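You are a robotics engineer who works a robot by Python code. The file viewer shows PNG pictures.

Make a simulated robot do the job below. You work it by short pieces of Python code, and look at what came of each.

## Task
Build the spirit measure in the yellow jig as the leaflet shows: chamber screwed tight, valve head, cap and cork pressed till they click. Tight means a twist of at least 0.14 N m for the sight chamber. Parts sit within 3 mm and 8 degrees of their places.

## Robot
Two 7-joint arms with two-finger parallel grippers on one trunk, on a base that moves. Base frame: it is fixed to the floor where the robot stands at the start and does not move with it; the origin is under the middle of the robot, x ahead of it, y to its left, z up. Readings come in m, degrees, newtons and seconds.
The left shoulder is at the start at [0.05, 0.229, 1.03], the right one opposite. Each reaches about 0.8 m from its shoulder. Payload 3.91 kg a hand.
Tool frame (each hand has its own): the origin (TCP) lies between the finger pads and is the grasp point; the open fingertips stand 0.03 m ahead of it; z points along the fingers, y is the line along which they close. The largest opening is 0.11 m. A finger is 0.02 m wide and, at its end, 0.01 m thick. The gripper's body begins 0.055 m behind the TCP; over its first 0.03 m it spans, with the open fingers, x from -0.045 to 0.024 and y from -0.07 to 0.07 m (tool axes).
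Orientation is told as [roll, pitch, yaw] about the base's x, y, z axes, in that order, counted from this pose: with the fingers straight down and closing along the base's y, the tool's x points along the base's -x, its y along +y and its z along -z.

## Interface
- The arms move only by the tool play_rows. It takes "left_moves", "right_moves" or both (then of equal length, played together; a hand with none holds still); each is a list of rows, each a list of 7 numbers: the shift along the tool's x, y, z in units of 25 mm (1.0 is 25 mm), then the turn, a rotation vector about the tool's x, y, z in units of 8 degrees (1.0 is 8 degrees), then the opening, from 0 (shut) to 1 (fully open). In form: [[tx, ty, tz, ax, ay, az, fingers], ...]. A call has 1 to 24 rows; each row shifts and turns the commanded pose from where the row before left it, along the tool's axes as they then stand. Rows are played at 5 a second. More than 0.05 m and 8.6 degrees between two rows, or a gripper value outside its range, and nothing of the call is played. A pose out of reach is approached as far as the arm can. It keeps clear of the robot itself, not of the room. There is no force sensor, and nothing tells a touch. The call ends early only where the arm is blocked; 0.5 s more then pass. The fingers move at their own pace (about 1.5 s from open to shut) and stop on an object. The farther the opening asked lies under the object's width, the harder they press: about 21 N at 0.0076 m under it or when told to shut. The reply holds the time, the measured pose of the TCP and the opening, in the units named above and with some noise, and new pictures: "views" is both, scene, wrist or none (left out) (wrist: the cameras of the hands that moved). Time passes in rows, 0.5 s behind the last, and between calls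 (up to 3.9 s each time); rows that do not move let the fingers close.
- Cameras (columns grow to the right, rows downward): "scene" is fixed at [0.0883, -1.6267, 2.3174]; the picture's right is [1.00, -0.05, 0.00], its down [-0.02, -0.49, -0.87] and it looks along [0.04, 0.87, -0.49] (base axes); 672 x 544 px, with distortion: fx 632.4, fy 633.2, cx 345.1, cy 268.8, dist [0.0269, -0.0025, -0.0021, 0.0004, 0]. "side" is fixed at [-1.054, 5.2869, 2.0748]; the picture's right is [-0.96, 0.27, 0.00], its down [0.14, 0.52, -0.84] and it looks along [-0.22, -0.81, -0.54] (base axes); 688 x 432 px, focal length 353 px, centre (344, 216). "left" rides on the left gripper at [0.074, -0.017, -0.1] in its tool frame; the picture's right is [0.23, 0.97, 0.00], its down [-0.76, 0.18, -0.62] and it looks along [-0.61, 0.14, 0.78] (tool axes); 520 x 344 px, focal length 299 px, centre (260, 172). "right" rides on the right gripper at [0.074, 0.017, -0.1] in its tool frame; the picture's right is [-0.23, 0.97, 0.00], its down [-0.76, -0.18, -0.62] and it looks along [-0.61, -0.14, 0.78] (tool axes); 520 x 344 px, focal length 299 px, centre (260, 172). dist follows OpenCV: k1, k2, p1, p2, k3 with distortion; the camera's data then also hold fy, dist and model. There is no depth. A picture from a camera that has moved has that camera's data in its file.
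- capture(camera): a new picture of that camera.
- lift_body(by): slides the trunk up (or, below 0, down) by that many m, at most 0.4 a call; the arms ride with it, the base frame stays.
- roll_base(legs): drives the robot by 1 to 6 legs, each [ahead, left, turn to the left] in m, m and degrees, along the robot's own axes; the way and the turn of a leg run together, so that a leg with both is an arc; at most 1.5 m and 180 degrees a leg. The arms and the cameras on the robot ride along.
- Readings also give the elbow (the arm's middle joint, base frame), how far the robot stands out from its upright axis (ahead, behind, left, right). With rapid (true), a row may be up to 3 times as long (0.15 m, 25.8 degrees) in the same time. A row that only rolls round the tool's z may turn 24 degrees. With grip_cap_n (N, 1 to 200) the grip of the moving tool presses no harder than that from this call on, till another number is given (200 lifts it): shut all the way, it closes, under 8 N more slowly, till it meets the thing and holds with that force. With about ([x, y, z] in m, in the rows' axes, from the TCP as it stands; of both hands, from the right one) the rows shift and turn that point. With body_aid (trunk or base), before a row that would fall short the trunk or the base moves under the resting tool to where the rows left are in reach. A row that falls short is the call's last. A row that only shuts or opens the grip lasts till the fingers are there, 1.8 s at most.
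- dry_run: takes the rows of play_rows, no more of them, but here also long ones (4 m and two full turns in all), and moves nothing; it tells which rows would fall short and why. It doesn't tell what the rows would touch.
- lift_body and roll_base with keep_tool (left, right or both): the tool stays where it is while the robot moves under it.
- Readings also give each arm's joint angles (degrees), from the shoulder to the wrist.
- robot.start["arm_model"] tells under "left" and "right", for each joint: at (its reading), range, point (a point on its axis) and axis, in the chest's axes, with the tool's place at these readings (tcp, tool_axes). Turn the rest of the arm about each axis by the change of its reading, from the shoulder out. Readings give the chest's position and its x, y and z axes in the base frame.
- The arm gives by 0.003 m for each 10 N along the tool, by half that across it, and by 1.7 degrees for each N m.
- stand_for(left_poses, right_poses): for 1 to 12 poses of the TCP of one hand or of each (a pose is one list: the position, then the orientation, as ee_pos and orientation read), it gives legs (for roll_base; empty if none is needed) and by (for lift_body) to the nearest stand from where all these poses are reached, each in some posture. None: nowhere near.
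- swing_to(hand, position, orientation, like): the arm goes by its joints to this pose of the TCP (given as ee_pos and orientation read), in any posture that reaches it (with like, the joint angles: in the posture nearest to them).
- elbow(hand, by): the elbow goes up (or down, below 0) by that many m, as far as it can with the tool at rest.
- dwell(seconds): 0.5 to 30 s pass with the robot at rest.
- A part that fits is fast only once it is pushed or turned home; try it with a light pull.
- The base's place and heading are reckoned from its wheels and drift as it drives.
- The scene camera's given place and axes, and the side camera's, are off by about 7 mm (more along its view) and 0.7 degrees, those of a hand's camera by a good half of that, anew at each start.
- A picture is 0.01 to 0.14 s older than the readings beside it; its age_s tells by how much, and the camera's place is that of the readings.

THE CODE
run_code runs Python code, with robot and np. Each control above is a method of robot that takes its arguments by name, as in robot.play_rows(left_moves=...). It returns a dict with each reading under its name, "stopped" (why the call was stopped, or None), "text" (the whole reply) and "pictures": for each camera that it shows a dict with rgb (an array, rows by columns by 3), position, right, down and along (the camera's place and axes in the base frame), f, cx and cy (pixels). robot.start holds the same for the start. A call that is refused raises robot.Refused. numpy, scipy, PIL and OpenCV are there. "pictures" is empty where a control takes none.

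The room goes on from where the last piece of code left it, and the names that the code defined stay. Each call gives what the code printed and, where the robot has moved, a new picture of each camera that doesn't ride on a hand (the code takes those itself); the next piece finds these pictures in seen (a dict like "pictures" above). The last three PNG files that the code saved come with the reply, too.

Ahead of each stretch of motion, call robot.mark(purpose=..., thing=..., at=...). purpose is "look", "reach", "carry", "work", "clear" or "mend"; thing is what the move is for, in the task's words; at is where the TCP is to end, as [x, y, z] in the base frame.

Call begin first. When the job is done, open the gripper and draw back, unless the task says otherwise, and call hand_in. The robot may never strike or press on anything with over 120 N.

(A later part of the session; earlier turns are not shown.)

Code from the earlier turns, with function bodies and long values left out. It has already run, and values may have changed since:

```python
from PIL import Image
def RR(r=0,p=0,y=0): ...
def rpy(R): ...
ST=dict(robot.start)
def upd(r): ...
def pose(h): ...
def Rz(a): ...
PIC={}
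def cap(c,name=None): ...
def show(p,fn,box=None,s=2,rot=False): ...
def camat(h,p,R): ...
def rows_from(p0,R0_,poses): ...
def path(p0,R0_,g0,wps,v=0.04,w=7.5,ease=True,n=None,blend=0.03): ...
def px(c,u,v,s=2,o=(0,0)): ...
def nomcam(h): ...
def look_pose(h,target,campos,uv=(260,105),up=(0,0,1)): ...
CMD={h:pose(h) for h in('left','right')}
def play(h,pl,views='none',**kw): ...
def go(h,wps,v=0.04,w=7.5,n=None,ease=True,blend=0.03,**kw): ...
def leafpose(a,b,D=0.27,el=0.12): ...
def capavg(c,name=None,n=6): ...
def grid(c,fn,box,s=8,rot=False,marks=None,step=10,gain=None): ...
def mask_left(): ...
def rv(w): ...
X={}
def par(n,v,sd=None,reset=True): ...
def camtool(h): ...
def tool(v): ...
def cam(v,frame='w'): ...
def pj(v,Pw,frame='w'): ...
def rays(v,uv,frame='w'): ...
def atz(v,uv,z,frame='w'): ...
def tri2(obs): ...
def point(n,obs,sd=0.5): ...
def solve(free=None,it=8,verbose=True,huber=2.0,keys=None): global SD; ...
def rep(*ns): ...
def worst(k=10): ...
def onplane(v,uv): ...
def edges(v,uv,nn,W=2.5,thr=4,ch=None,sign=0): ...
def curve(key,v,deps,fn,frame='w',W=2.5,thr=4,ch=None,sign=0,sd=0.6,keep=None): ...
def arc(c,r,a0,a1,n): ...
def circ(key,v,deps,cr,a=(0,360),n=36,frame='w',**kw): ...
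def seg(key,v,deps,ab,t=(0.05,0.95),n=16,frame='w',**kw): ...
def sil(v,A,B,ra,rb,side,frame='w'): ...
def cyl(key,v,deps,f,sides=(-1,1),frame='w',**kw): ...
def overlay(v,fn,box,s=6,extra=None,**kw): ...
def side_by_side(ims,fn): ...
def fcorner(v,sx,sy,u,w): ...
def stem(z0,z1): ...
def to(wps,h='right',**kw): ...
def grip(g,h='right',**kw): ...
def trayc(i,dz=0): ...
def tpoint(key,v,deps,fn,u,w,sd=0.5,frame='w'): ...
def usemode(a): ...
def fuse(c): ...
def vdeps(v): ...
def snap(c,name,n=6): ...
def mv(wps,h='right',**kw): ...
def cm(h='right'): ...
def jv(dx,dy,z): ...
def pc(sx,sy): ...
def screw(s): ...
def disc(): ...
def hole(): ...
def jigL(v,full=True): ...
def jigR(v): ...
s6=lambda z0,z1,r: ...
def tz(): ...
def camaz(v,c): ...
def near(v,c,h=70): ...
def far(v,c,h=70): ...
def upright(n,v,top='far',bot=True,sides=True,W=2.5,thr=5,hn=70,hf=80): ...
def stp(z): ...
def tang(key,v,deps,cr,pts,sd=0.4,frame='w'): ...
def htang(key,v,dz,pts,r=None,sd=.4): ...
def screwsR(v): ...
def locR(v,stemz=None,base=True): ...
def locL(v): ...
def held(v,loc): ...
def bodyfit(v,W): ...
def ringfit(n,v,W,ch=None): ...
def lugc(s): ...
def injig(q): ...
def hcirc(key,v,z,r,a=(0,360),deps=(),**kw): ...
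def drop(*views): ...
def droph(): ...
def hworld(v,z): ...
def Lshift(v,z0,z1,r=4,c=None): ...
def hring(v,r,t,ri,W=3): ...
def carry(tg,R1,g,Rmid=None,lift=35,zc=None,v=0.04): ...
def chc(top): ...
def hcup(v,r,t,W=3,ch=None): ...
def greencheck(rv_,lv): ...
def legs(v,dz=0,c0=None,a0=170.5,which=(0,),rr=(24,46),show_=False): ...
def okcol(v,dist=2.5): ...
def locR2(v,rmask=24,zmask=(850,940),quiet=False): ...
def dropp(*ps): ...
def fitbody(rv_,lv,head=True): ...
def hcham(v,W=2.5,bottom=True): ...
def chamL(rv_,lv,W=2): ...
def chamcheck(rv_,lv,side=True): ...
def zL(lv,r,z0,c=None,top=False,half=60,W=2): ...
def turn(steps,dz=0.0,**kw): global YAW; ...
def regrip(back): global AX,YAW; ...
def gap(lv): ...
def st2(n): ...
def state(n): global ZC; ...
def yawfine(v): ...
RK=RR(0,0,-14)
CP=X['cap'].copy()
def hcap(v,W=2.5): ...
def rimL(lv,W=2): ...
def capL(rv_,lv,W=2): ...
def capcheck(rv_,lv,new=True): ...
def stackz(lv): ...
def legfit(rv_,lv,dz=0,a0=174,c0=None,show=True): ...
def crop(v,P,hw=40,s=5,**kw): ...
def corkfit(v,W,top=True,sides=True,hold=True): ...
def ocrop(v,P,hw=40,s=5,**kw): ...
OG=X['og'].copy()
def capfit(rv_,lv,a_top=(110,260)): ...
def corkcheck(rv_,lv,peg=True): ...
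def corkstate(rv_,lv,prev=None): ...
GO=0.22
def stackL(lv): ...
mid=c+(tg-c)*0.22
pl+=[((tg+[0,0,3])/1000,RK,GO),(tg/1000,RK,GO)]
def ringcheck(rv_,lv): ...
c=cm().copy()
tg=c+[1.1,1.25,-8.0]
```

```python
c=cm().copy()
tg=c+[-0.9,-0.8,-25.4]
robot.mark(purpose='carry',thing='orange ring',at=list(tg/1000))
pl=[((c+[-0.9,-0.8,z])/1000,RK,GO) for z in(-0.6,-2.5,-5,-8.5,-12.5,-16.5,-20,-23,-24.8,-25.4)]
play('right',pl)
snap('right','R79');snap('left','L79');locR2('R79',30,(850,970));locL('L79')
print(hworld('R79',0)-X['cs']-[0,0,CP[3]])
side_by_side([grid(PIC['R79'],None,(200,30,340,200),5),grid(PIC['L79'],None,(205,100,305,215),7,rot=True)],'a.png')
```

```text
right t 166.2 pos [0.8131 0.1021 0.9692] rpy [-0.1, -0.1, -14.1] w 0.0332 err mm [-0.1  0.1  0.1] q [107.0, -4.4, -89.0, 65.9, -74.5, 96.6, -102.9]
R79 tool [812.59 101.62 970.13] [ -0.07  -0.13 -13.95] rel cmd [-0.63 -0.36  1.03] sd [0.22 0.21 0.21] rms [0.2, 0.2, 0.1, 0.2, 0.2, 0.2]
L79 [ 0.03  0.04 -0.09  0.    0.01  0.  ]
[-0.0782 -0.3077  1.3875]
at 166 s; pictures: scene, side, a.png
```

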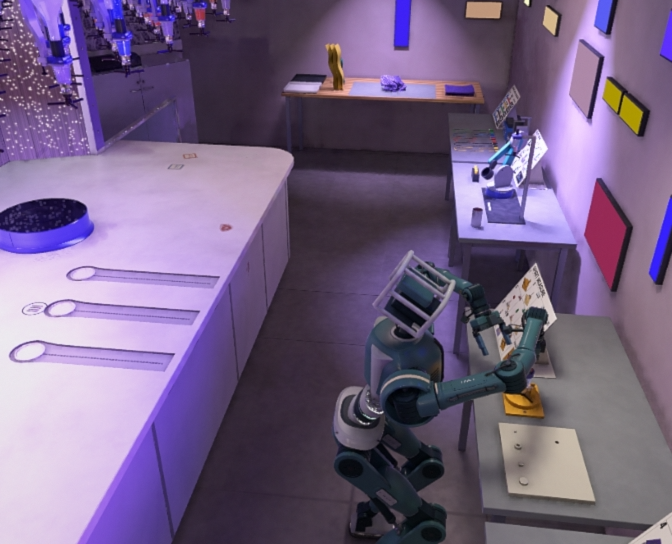

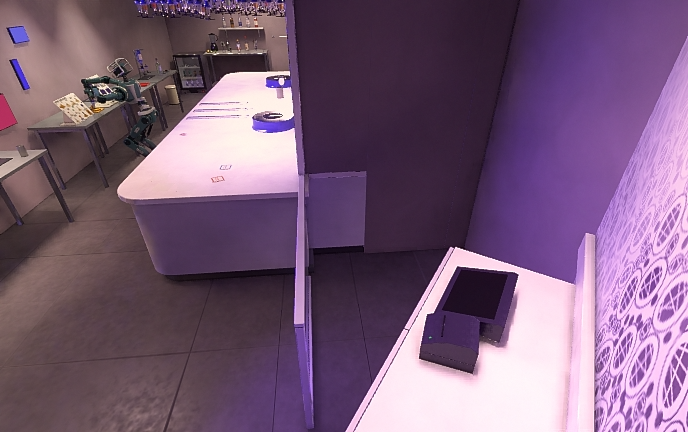

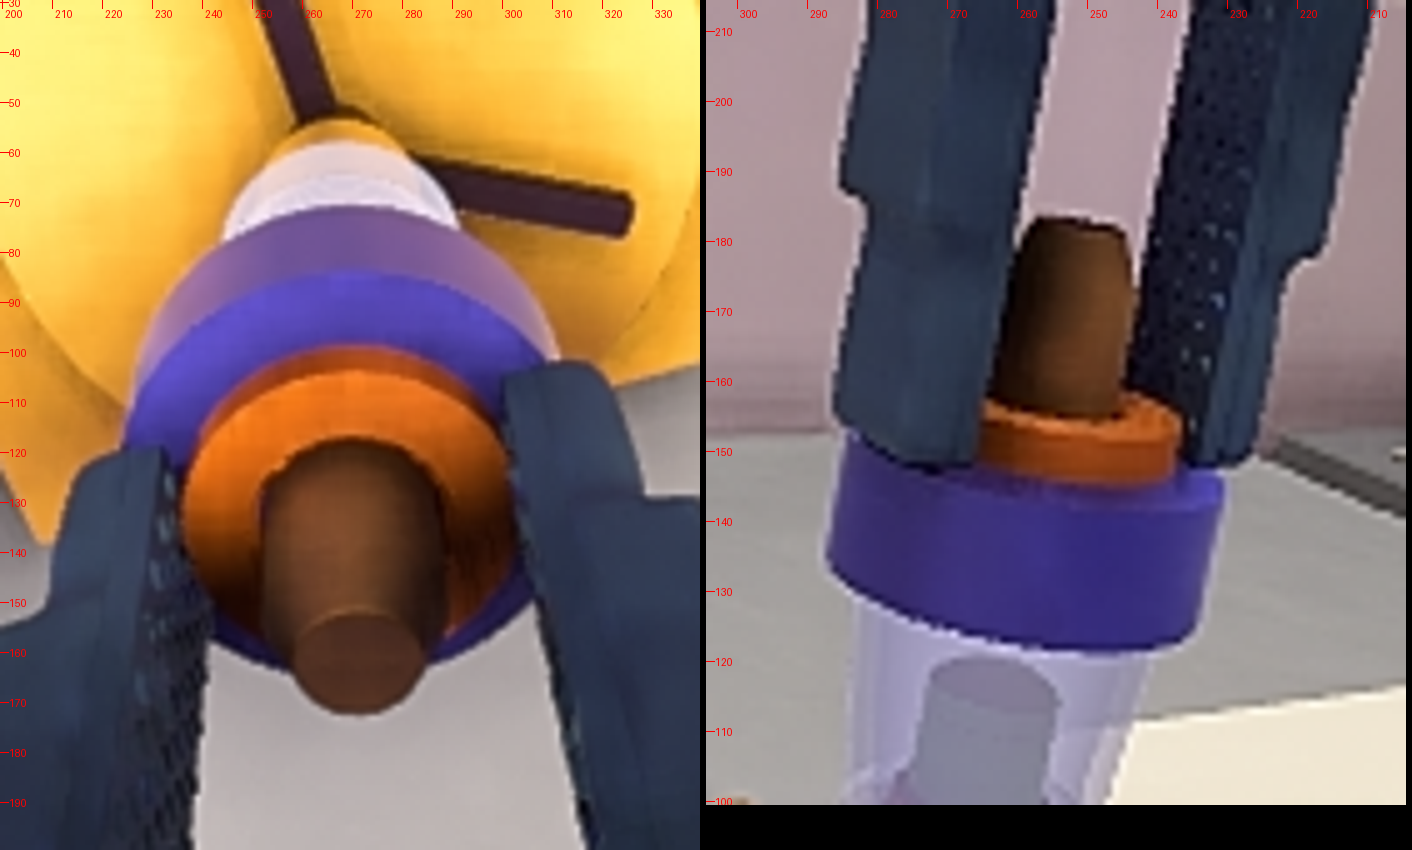

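```python
c=cm().copy()
dn=c+[0,0,-1.4]
robot.mark(purpose='carry',thing='orange ring',at=list(dn/1000))
play('right',[(dn/1000,RK,GO)])
end=np.array([770.,10.,1045.])
robot.mark(purpose='clear',thing='orange ring',at=list(end/1000))
play('right',[(dn/1000,RK,0.5)])
pl=path(*CMD['right'],0.5,[((dn+[0,0,62])/1000,RK,0.7),(end/1000,RK,1.0)],v=0.035,blend=0.015)
for p,R,g in pl: print((p*1000).round(1),round(g,2))
play('right',pl)
snap('right','R80');snap('left','L80');locL('L80')
side_by_side([Image.fromarray(PIC['R80']['rgb']).resize((1040,688),Image.BICUBIC),grid(PIC['L80'],None,(205,0,355,195),4,rot=True)],'a.png')
```

```text
right t 166.6 pos [0.8133 0.1025 0.9691] rpy [0.0, -0.1, -14.1] w 0.0332 err mm [0.1 0.5 1.4] q [106.9, -4.1, -89.0, 66.3, -74.5, 96.5, -102.8]
right t 167.4 pos [0.8133 0.1024 0.969 ] rpy [0.0, -0.1, -14.1] w 0.0553 err mm [0.1 0.4 1.3] q [106.9, -4.1, -89.0, 66.3, -74.5, 96.5, -102.8]
[813.2 102.  984.7] 0.55
[ 812.9  101.3 1018. ] 0.66
[ 803.6   81.5 1033.1] 0.77
[ 789.3   51.  1038.2] 0.87
[ 775.    20.6 1043.2] 0.97
[ 770.   10. 1045.] 1.0
right t 169.0 pos [0.7693 0.0068 1.0481] rpy [0.3, -0.3, -14.0] w 0.1096 err mm [-0.7 -3.2  3.1] q [115.4, 13.7, -85.2, 83.0, -66.4, 102.8, -101.1]
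L80 [ 0.02  0.01 -0.03 -0.    0.    0.  ]
at 169 s; pictures: scene, side, a.png
```

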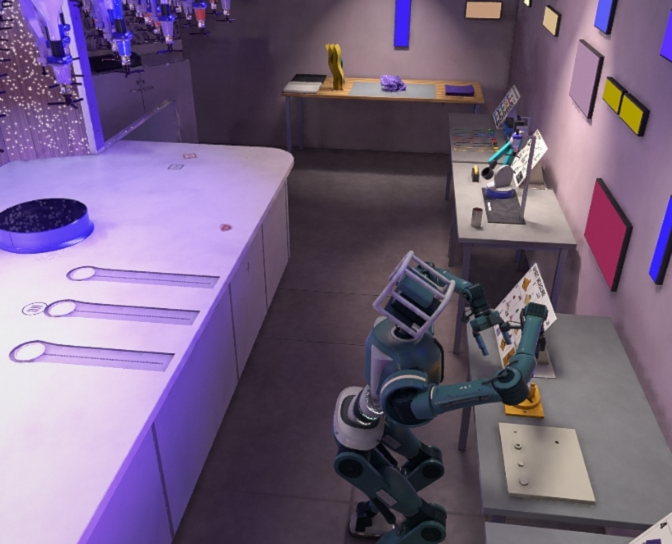

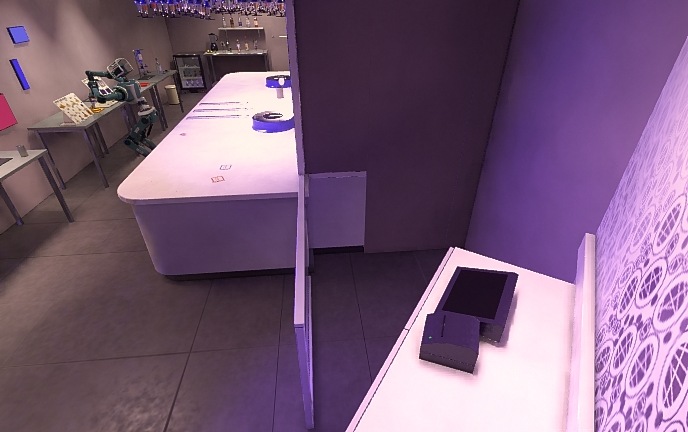

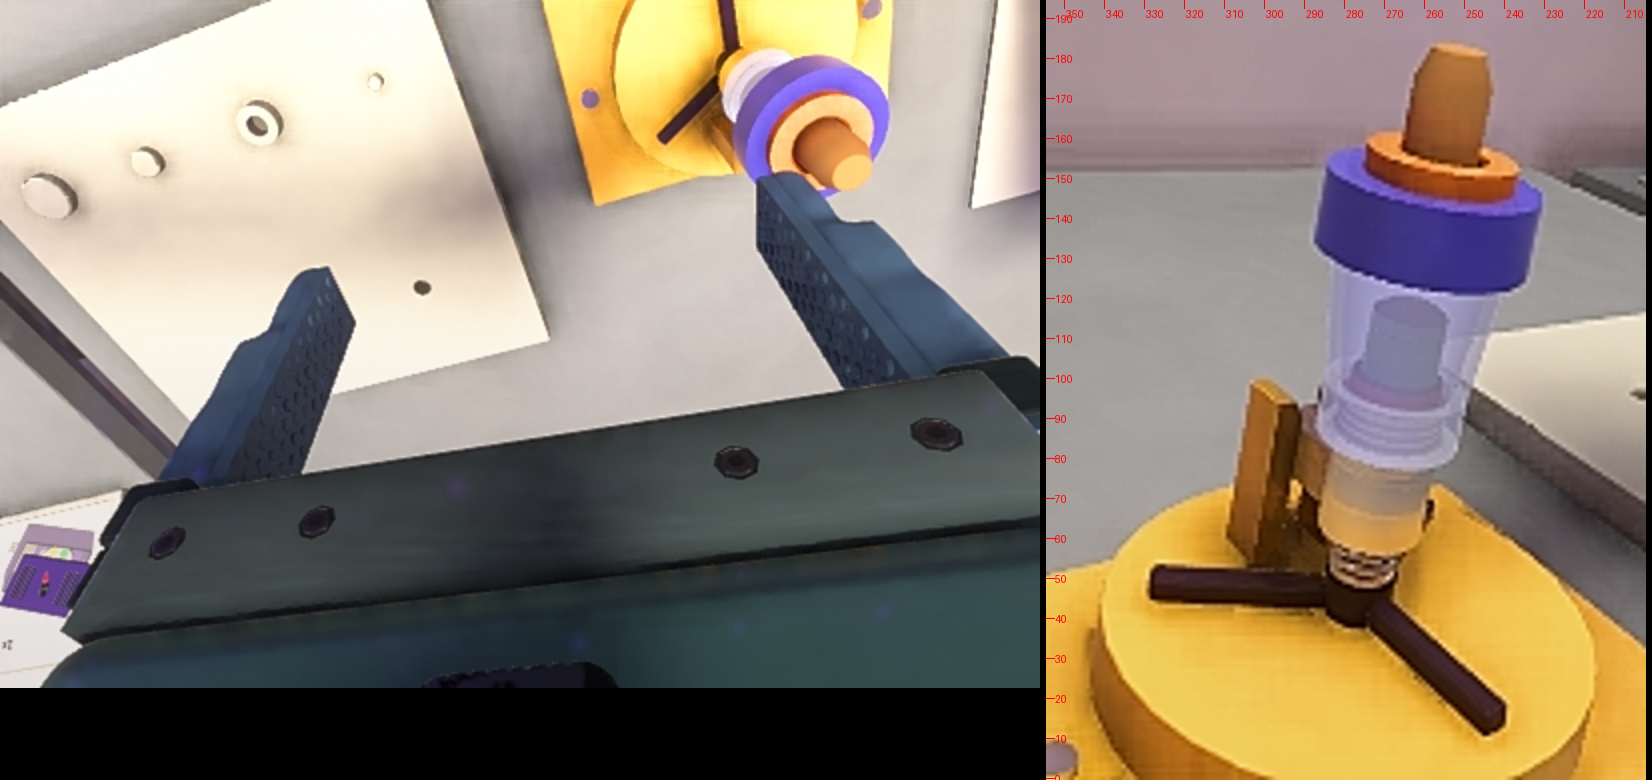

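```python
vdeps('R80')
try: locR2('R80',30,(850,970))
except Exception as e: print('loc',e)
stackL('L80')
dropp('rf');par('rf',[*X['cs'][:2],938.1],[1,1,1])
for W in(2,1.5):
    circ('rfb','L80',['rf'],lambda:(*X['rf'],OG[2]),a=near('L80',X['rf'],70),n=14,W=W,thr=10)
    circ('rft','L80',['rf'],lambda:(X['rf'][0],X['rf'][1],X['rf'][2]+OG[3],OG[2]),a=near('L80',X['rf'],70),n=14,W=W,thr=10)
    circ('rft','R80',['rf'],lambda:(X['rf'][0],X['rf'][1],X['rf'][2]+OG[3],OG[2]),a=(60,160),n=14,W=W,thr=10)
    circ('rfb','R80',['rf'],lambda:(*X['rf'],OG[2]),a=near('R80',X['rf'],45),n=14,W=W,thr=10)
    circ('csb','R80',['cs'],lambda:(*X['cs'],CP[2]),a=near('R80',X['cs'],45),n=16,W=W,thr=10)
    circ('cst','R80',['cs'],lambda:(X['cs'][0],X['cs'][1],X['cs'][2]+CP[3],CP[2]),a=(70,250),n=24,W=W,thr=8)
    solve(free=['rf','cs'],verbose=False)
print('ring bottom',X['rf'].round(2),'cap top',(X['cs']+[0,0,CP[3]]).round(2),'jig',X['jig'][:3].round(2))
print('cork top',zL('L80',6.1,968.1,c=X['cs'],half=50));legfit(None,'L80',show=False)
side_by_side([overlay('R80',None,(300,0,460,130),5),overlay('L80',None,(215,100,305,195),7,rot=True)],'a.png')
print(CMD['left'][0],rpy(CMD['left'][1]),ST['left_joint angles'],CMD['left'][1].round(2))
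```

```text
R80 tool [ 768.83    7.76 1047.67] [  0.37  -0.25 -13.93] rel cmd [-1.17 -2.24  2.67] sd [0.29 0.26 0.32] rms [0.4, 0.7, 0.3, 0.4, 0.3]
cap [813.45 101.55 920.29]
ring bottom [813.36 101.05 938.56] cap top [813.68 101.41 937.89] jig [813.61 101.94 829.17]
cork top [ -0.05 968.  ]
legs [813.45 101.76 833.27 173.24   3.97] sd [1.26 1.38 1.09 0.79 0.08] jig [813.61 101.94 829.17  59.51   5.68] [(('lg0-1', 'L80'), 0.11), (('lg01', 'L80'), 0.09), (('lg2-1', 'L80'), 0.29), (('lg21', 'L80'), 0.8)]
[0.728  0.2194 0.9795] [ -2.719  -42.3954 -55.4056] [108.0, 81.8, -86.1, 139.5, -78.4, 60.1, -167.5] [[-0.42  0.84  0.34]
 [ 0.61  0.54 -0.58]
 [-0.67 -0.04 -0.74]]
at 169 s; pictures: a.png
```

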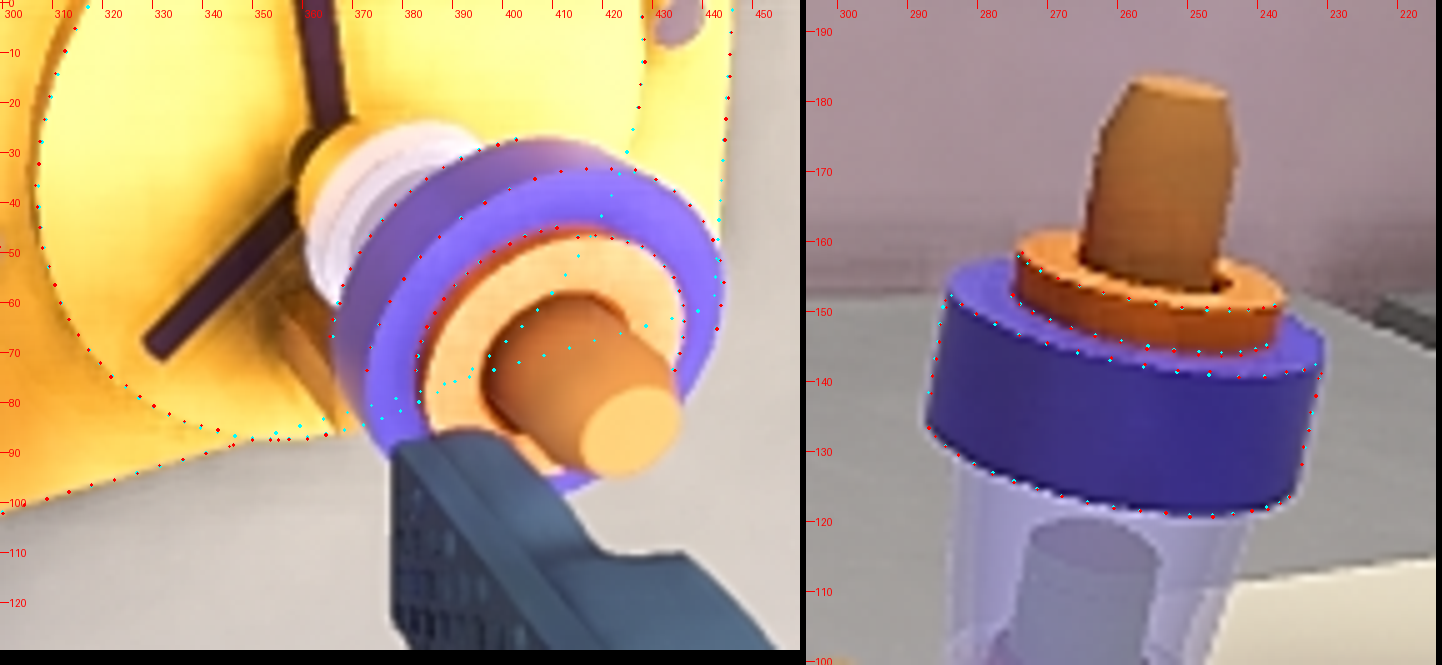

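```python
pl_,Rl=CMD['left'];pr_,Rr=CMD['right']
eL=pl_+np.array([-0.055,0.015,0.05]);eR=pr_+np.array([-0.075,-0.08,0.02])
PL=path(pl_,Rl,1.0,[(eL,Rl,1.0)],n=5);PR=path(pr_,Rr,1.0,[(eR,Rr,1.0)],n=5)
rl=rows_from(pl_,Rl,PL);rr=rows_from(pr_,Rr,PR)
d=robot.dry_run(left_moves=rl,right_moves=rr);print(d['text'])
```

```text
every row is in reach
at 169 s; pictures: scene, side
```

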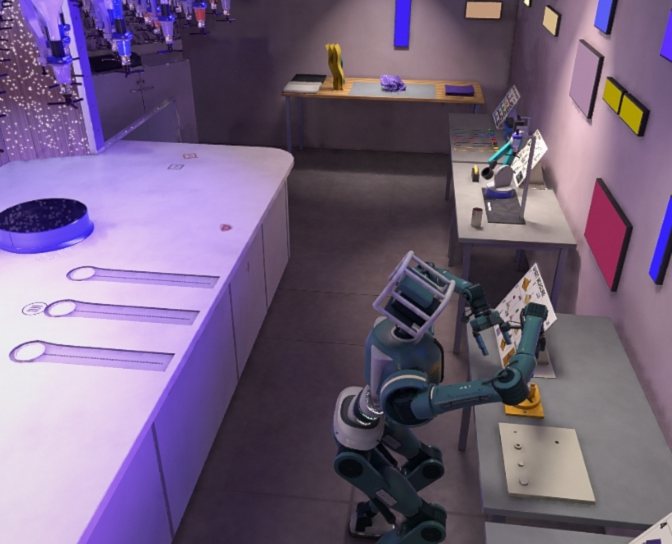

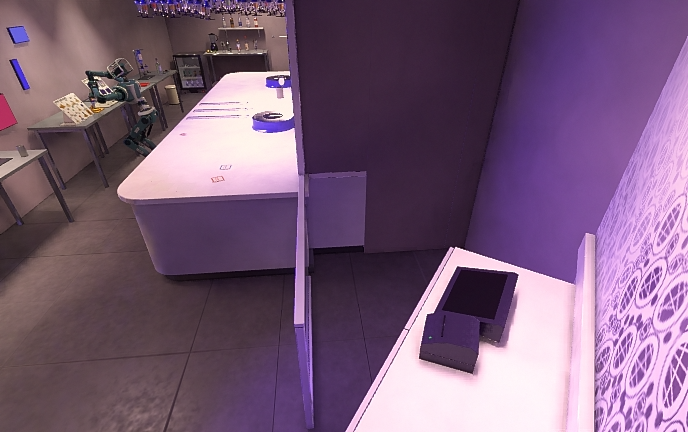

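```python
robot.mark(purpose='clear',thing='spirit measure',at=list(eR))
out=upd(robot.play_rows(left_moves=rl,right_moves=rr,views='none'));print(out['stopped'],ST['left_width'],ST['right_width'],pose('left')[0],pose('right')[0])
CMD['left']=(eL,Rl);CMD['right']=(eR,Rr)
snap('left','L81');snap('right','R81')
side_by_side([Image.fromarray(PIC['L81']['rgb']).rotate(180).resize((1040,688),Image.BICUBIC),Image.fromarray(PIC['R81']['rgb']).resize((780,516),Image.BICUBIC)],'a.png')
```

```text
None 0.11 0.1096 [0.6702 0.2325 1.0284] [ 0.6945 -0.0697  1.066 ]
at 170 s; pictures: scene, side, a.png
```

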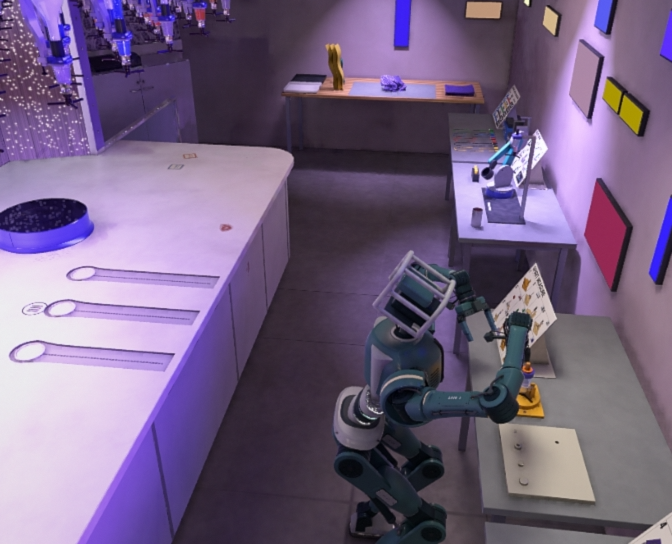

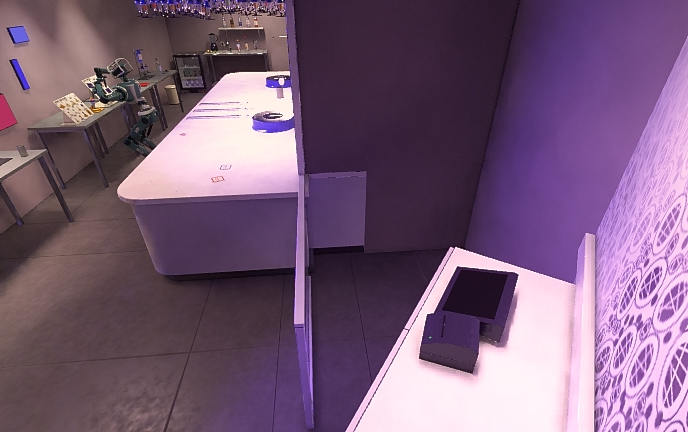

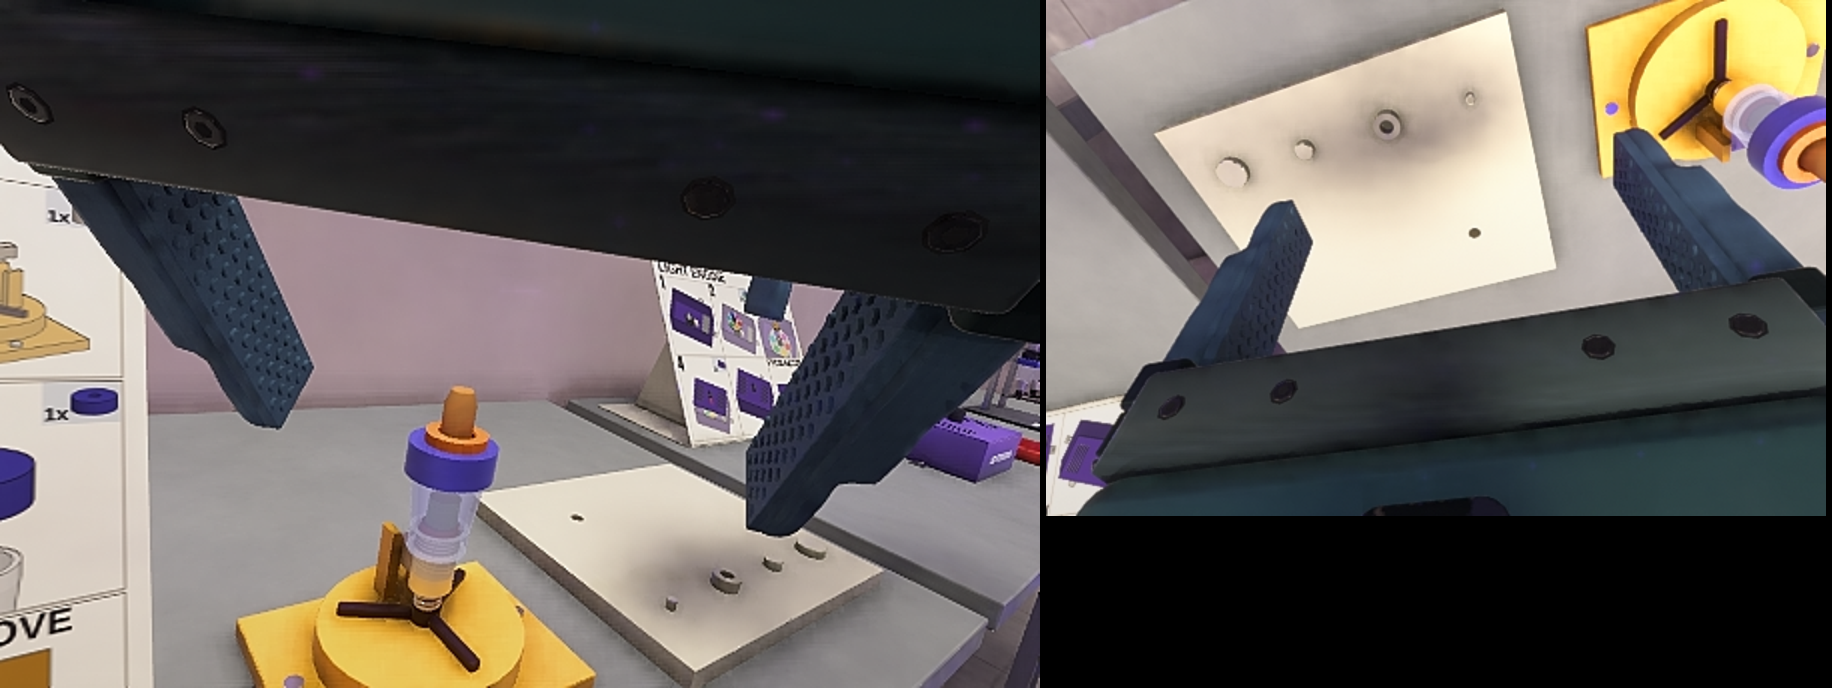

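Request:
hand_in()

```text
Handed in.
```

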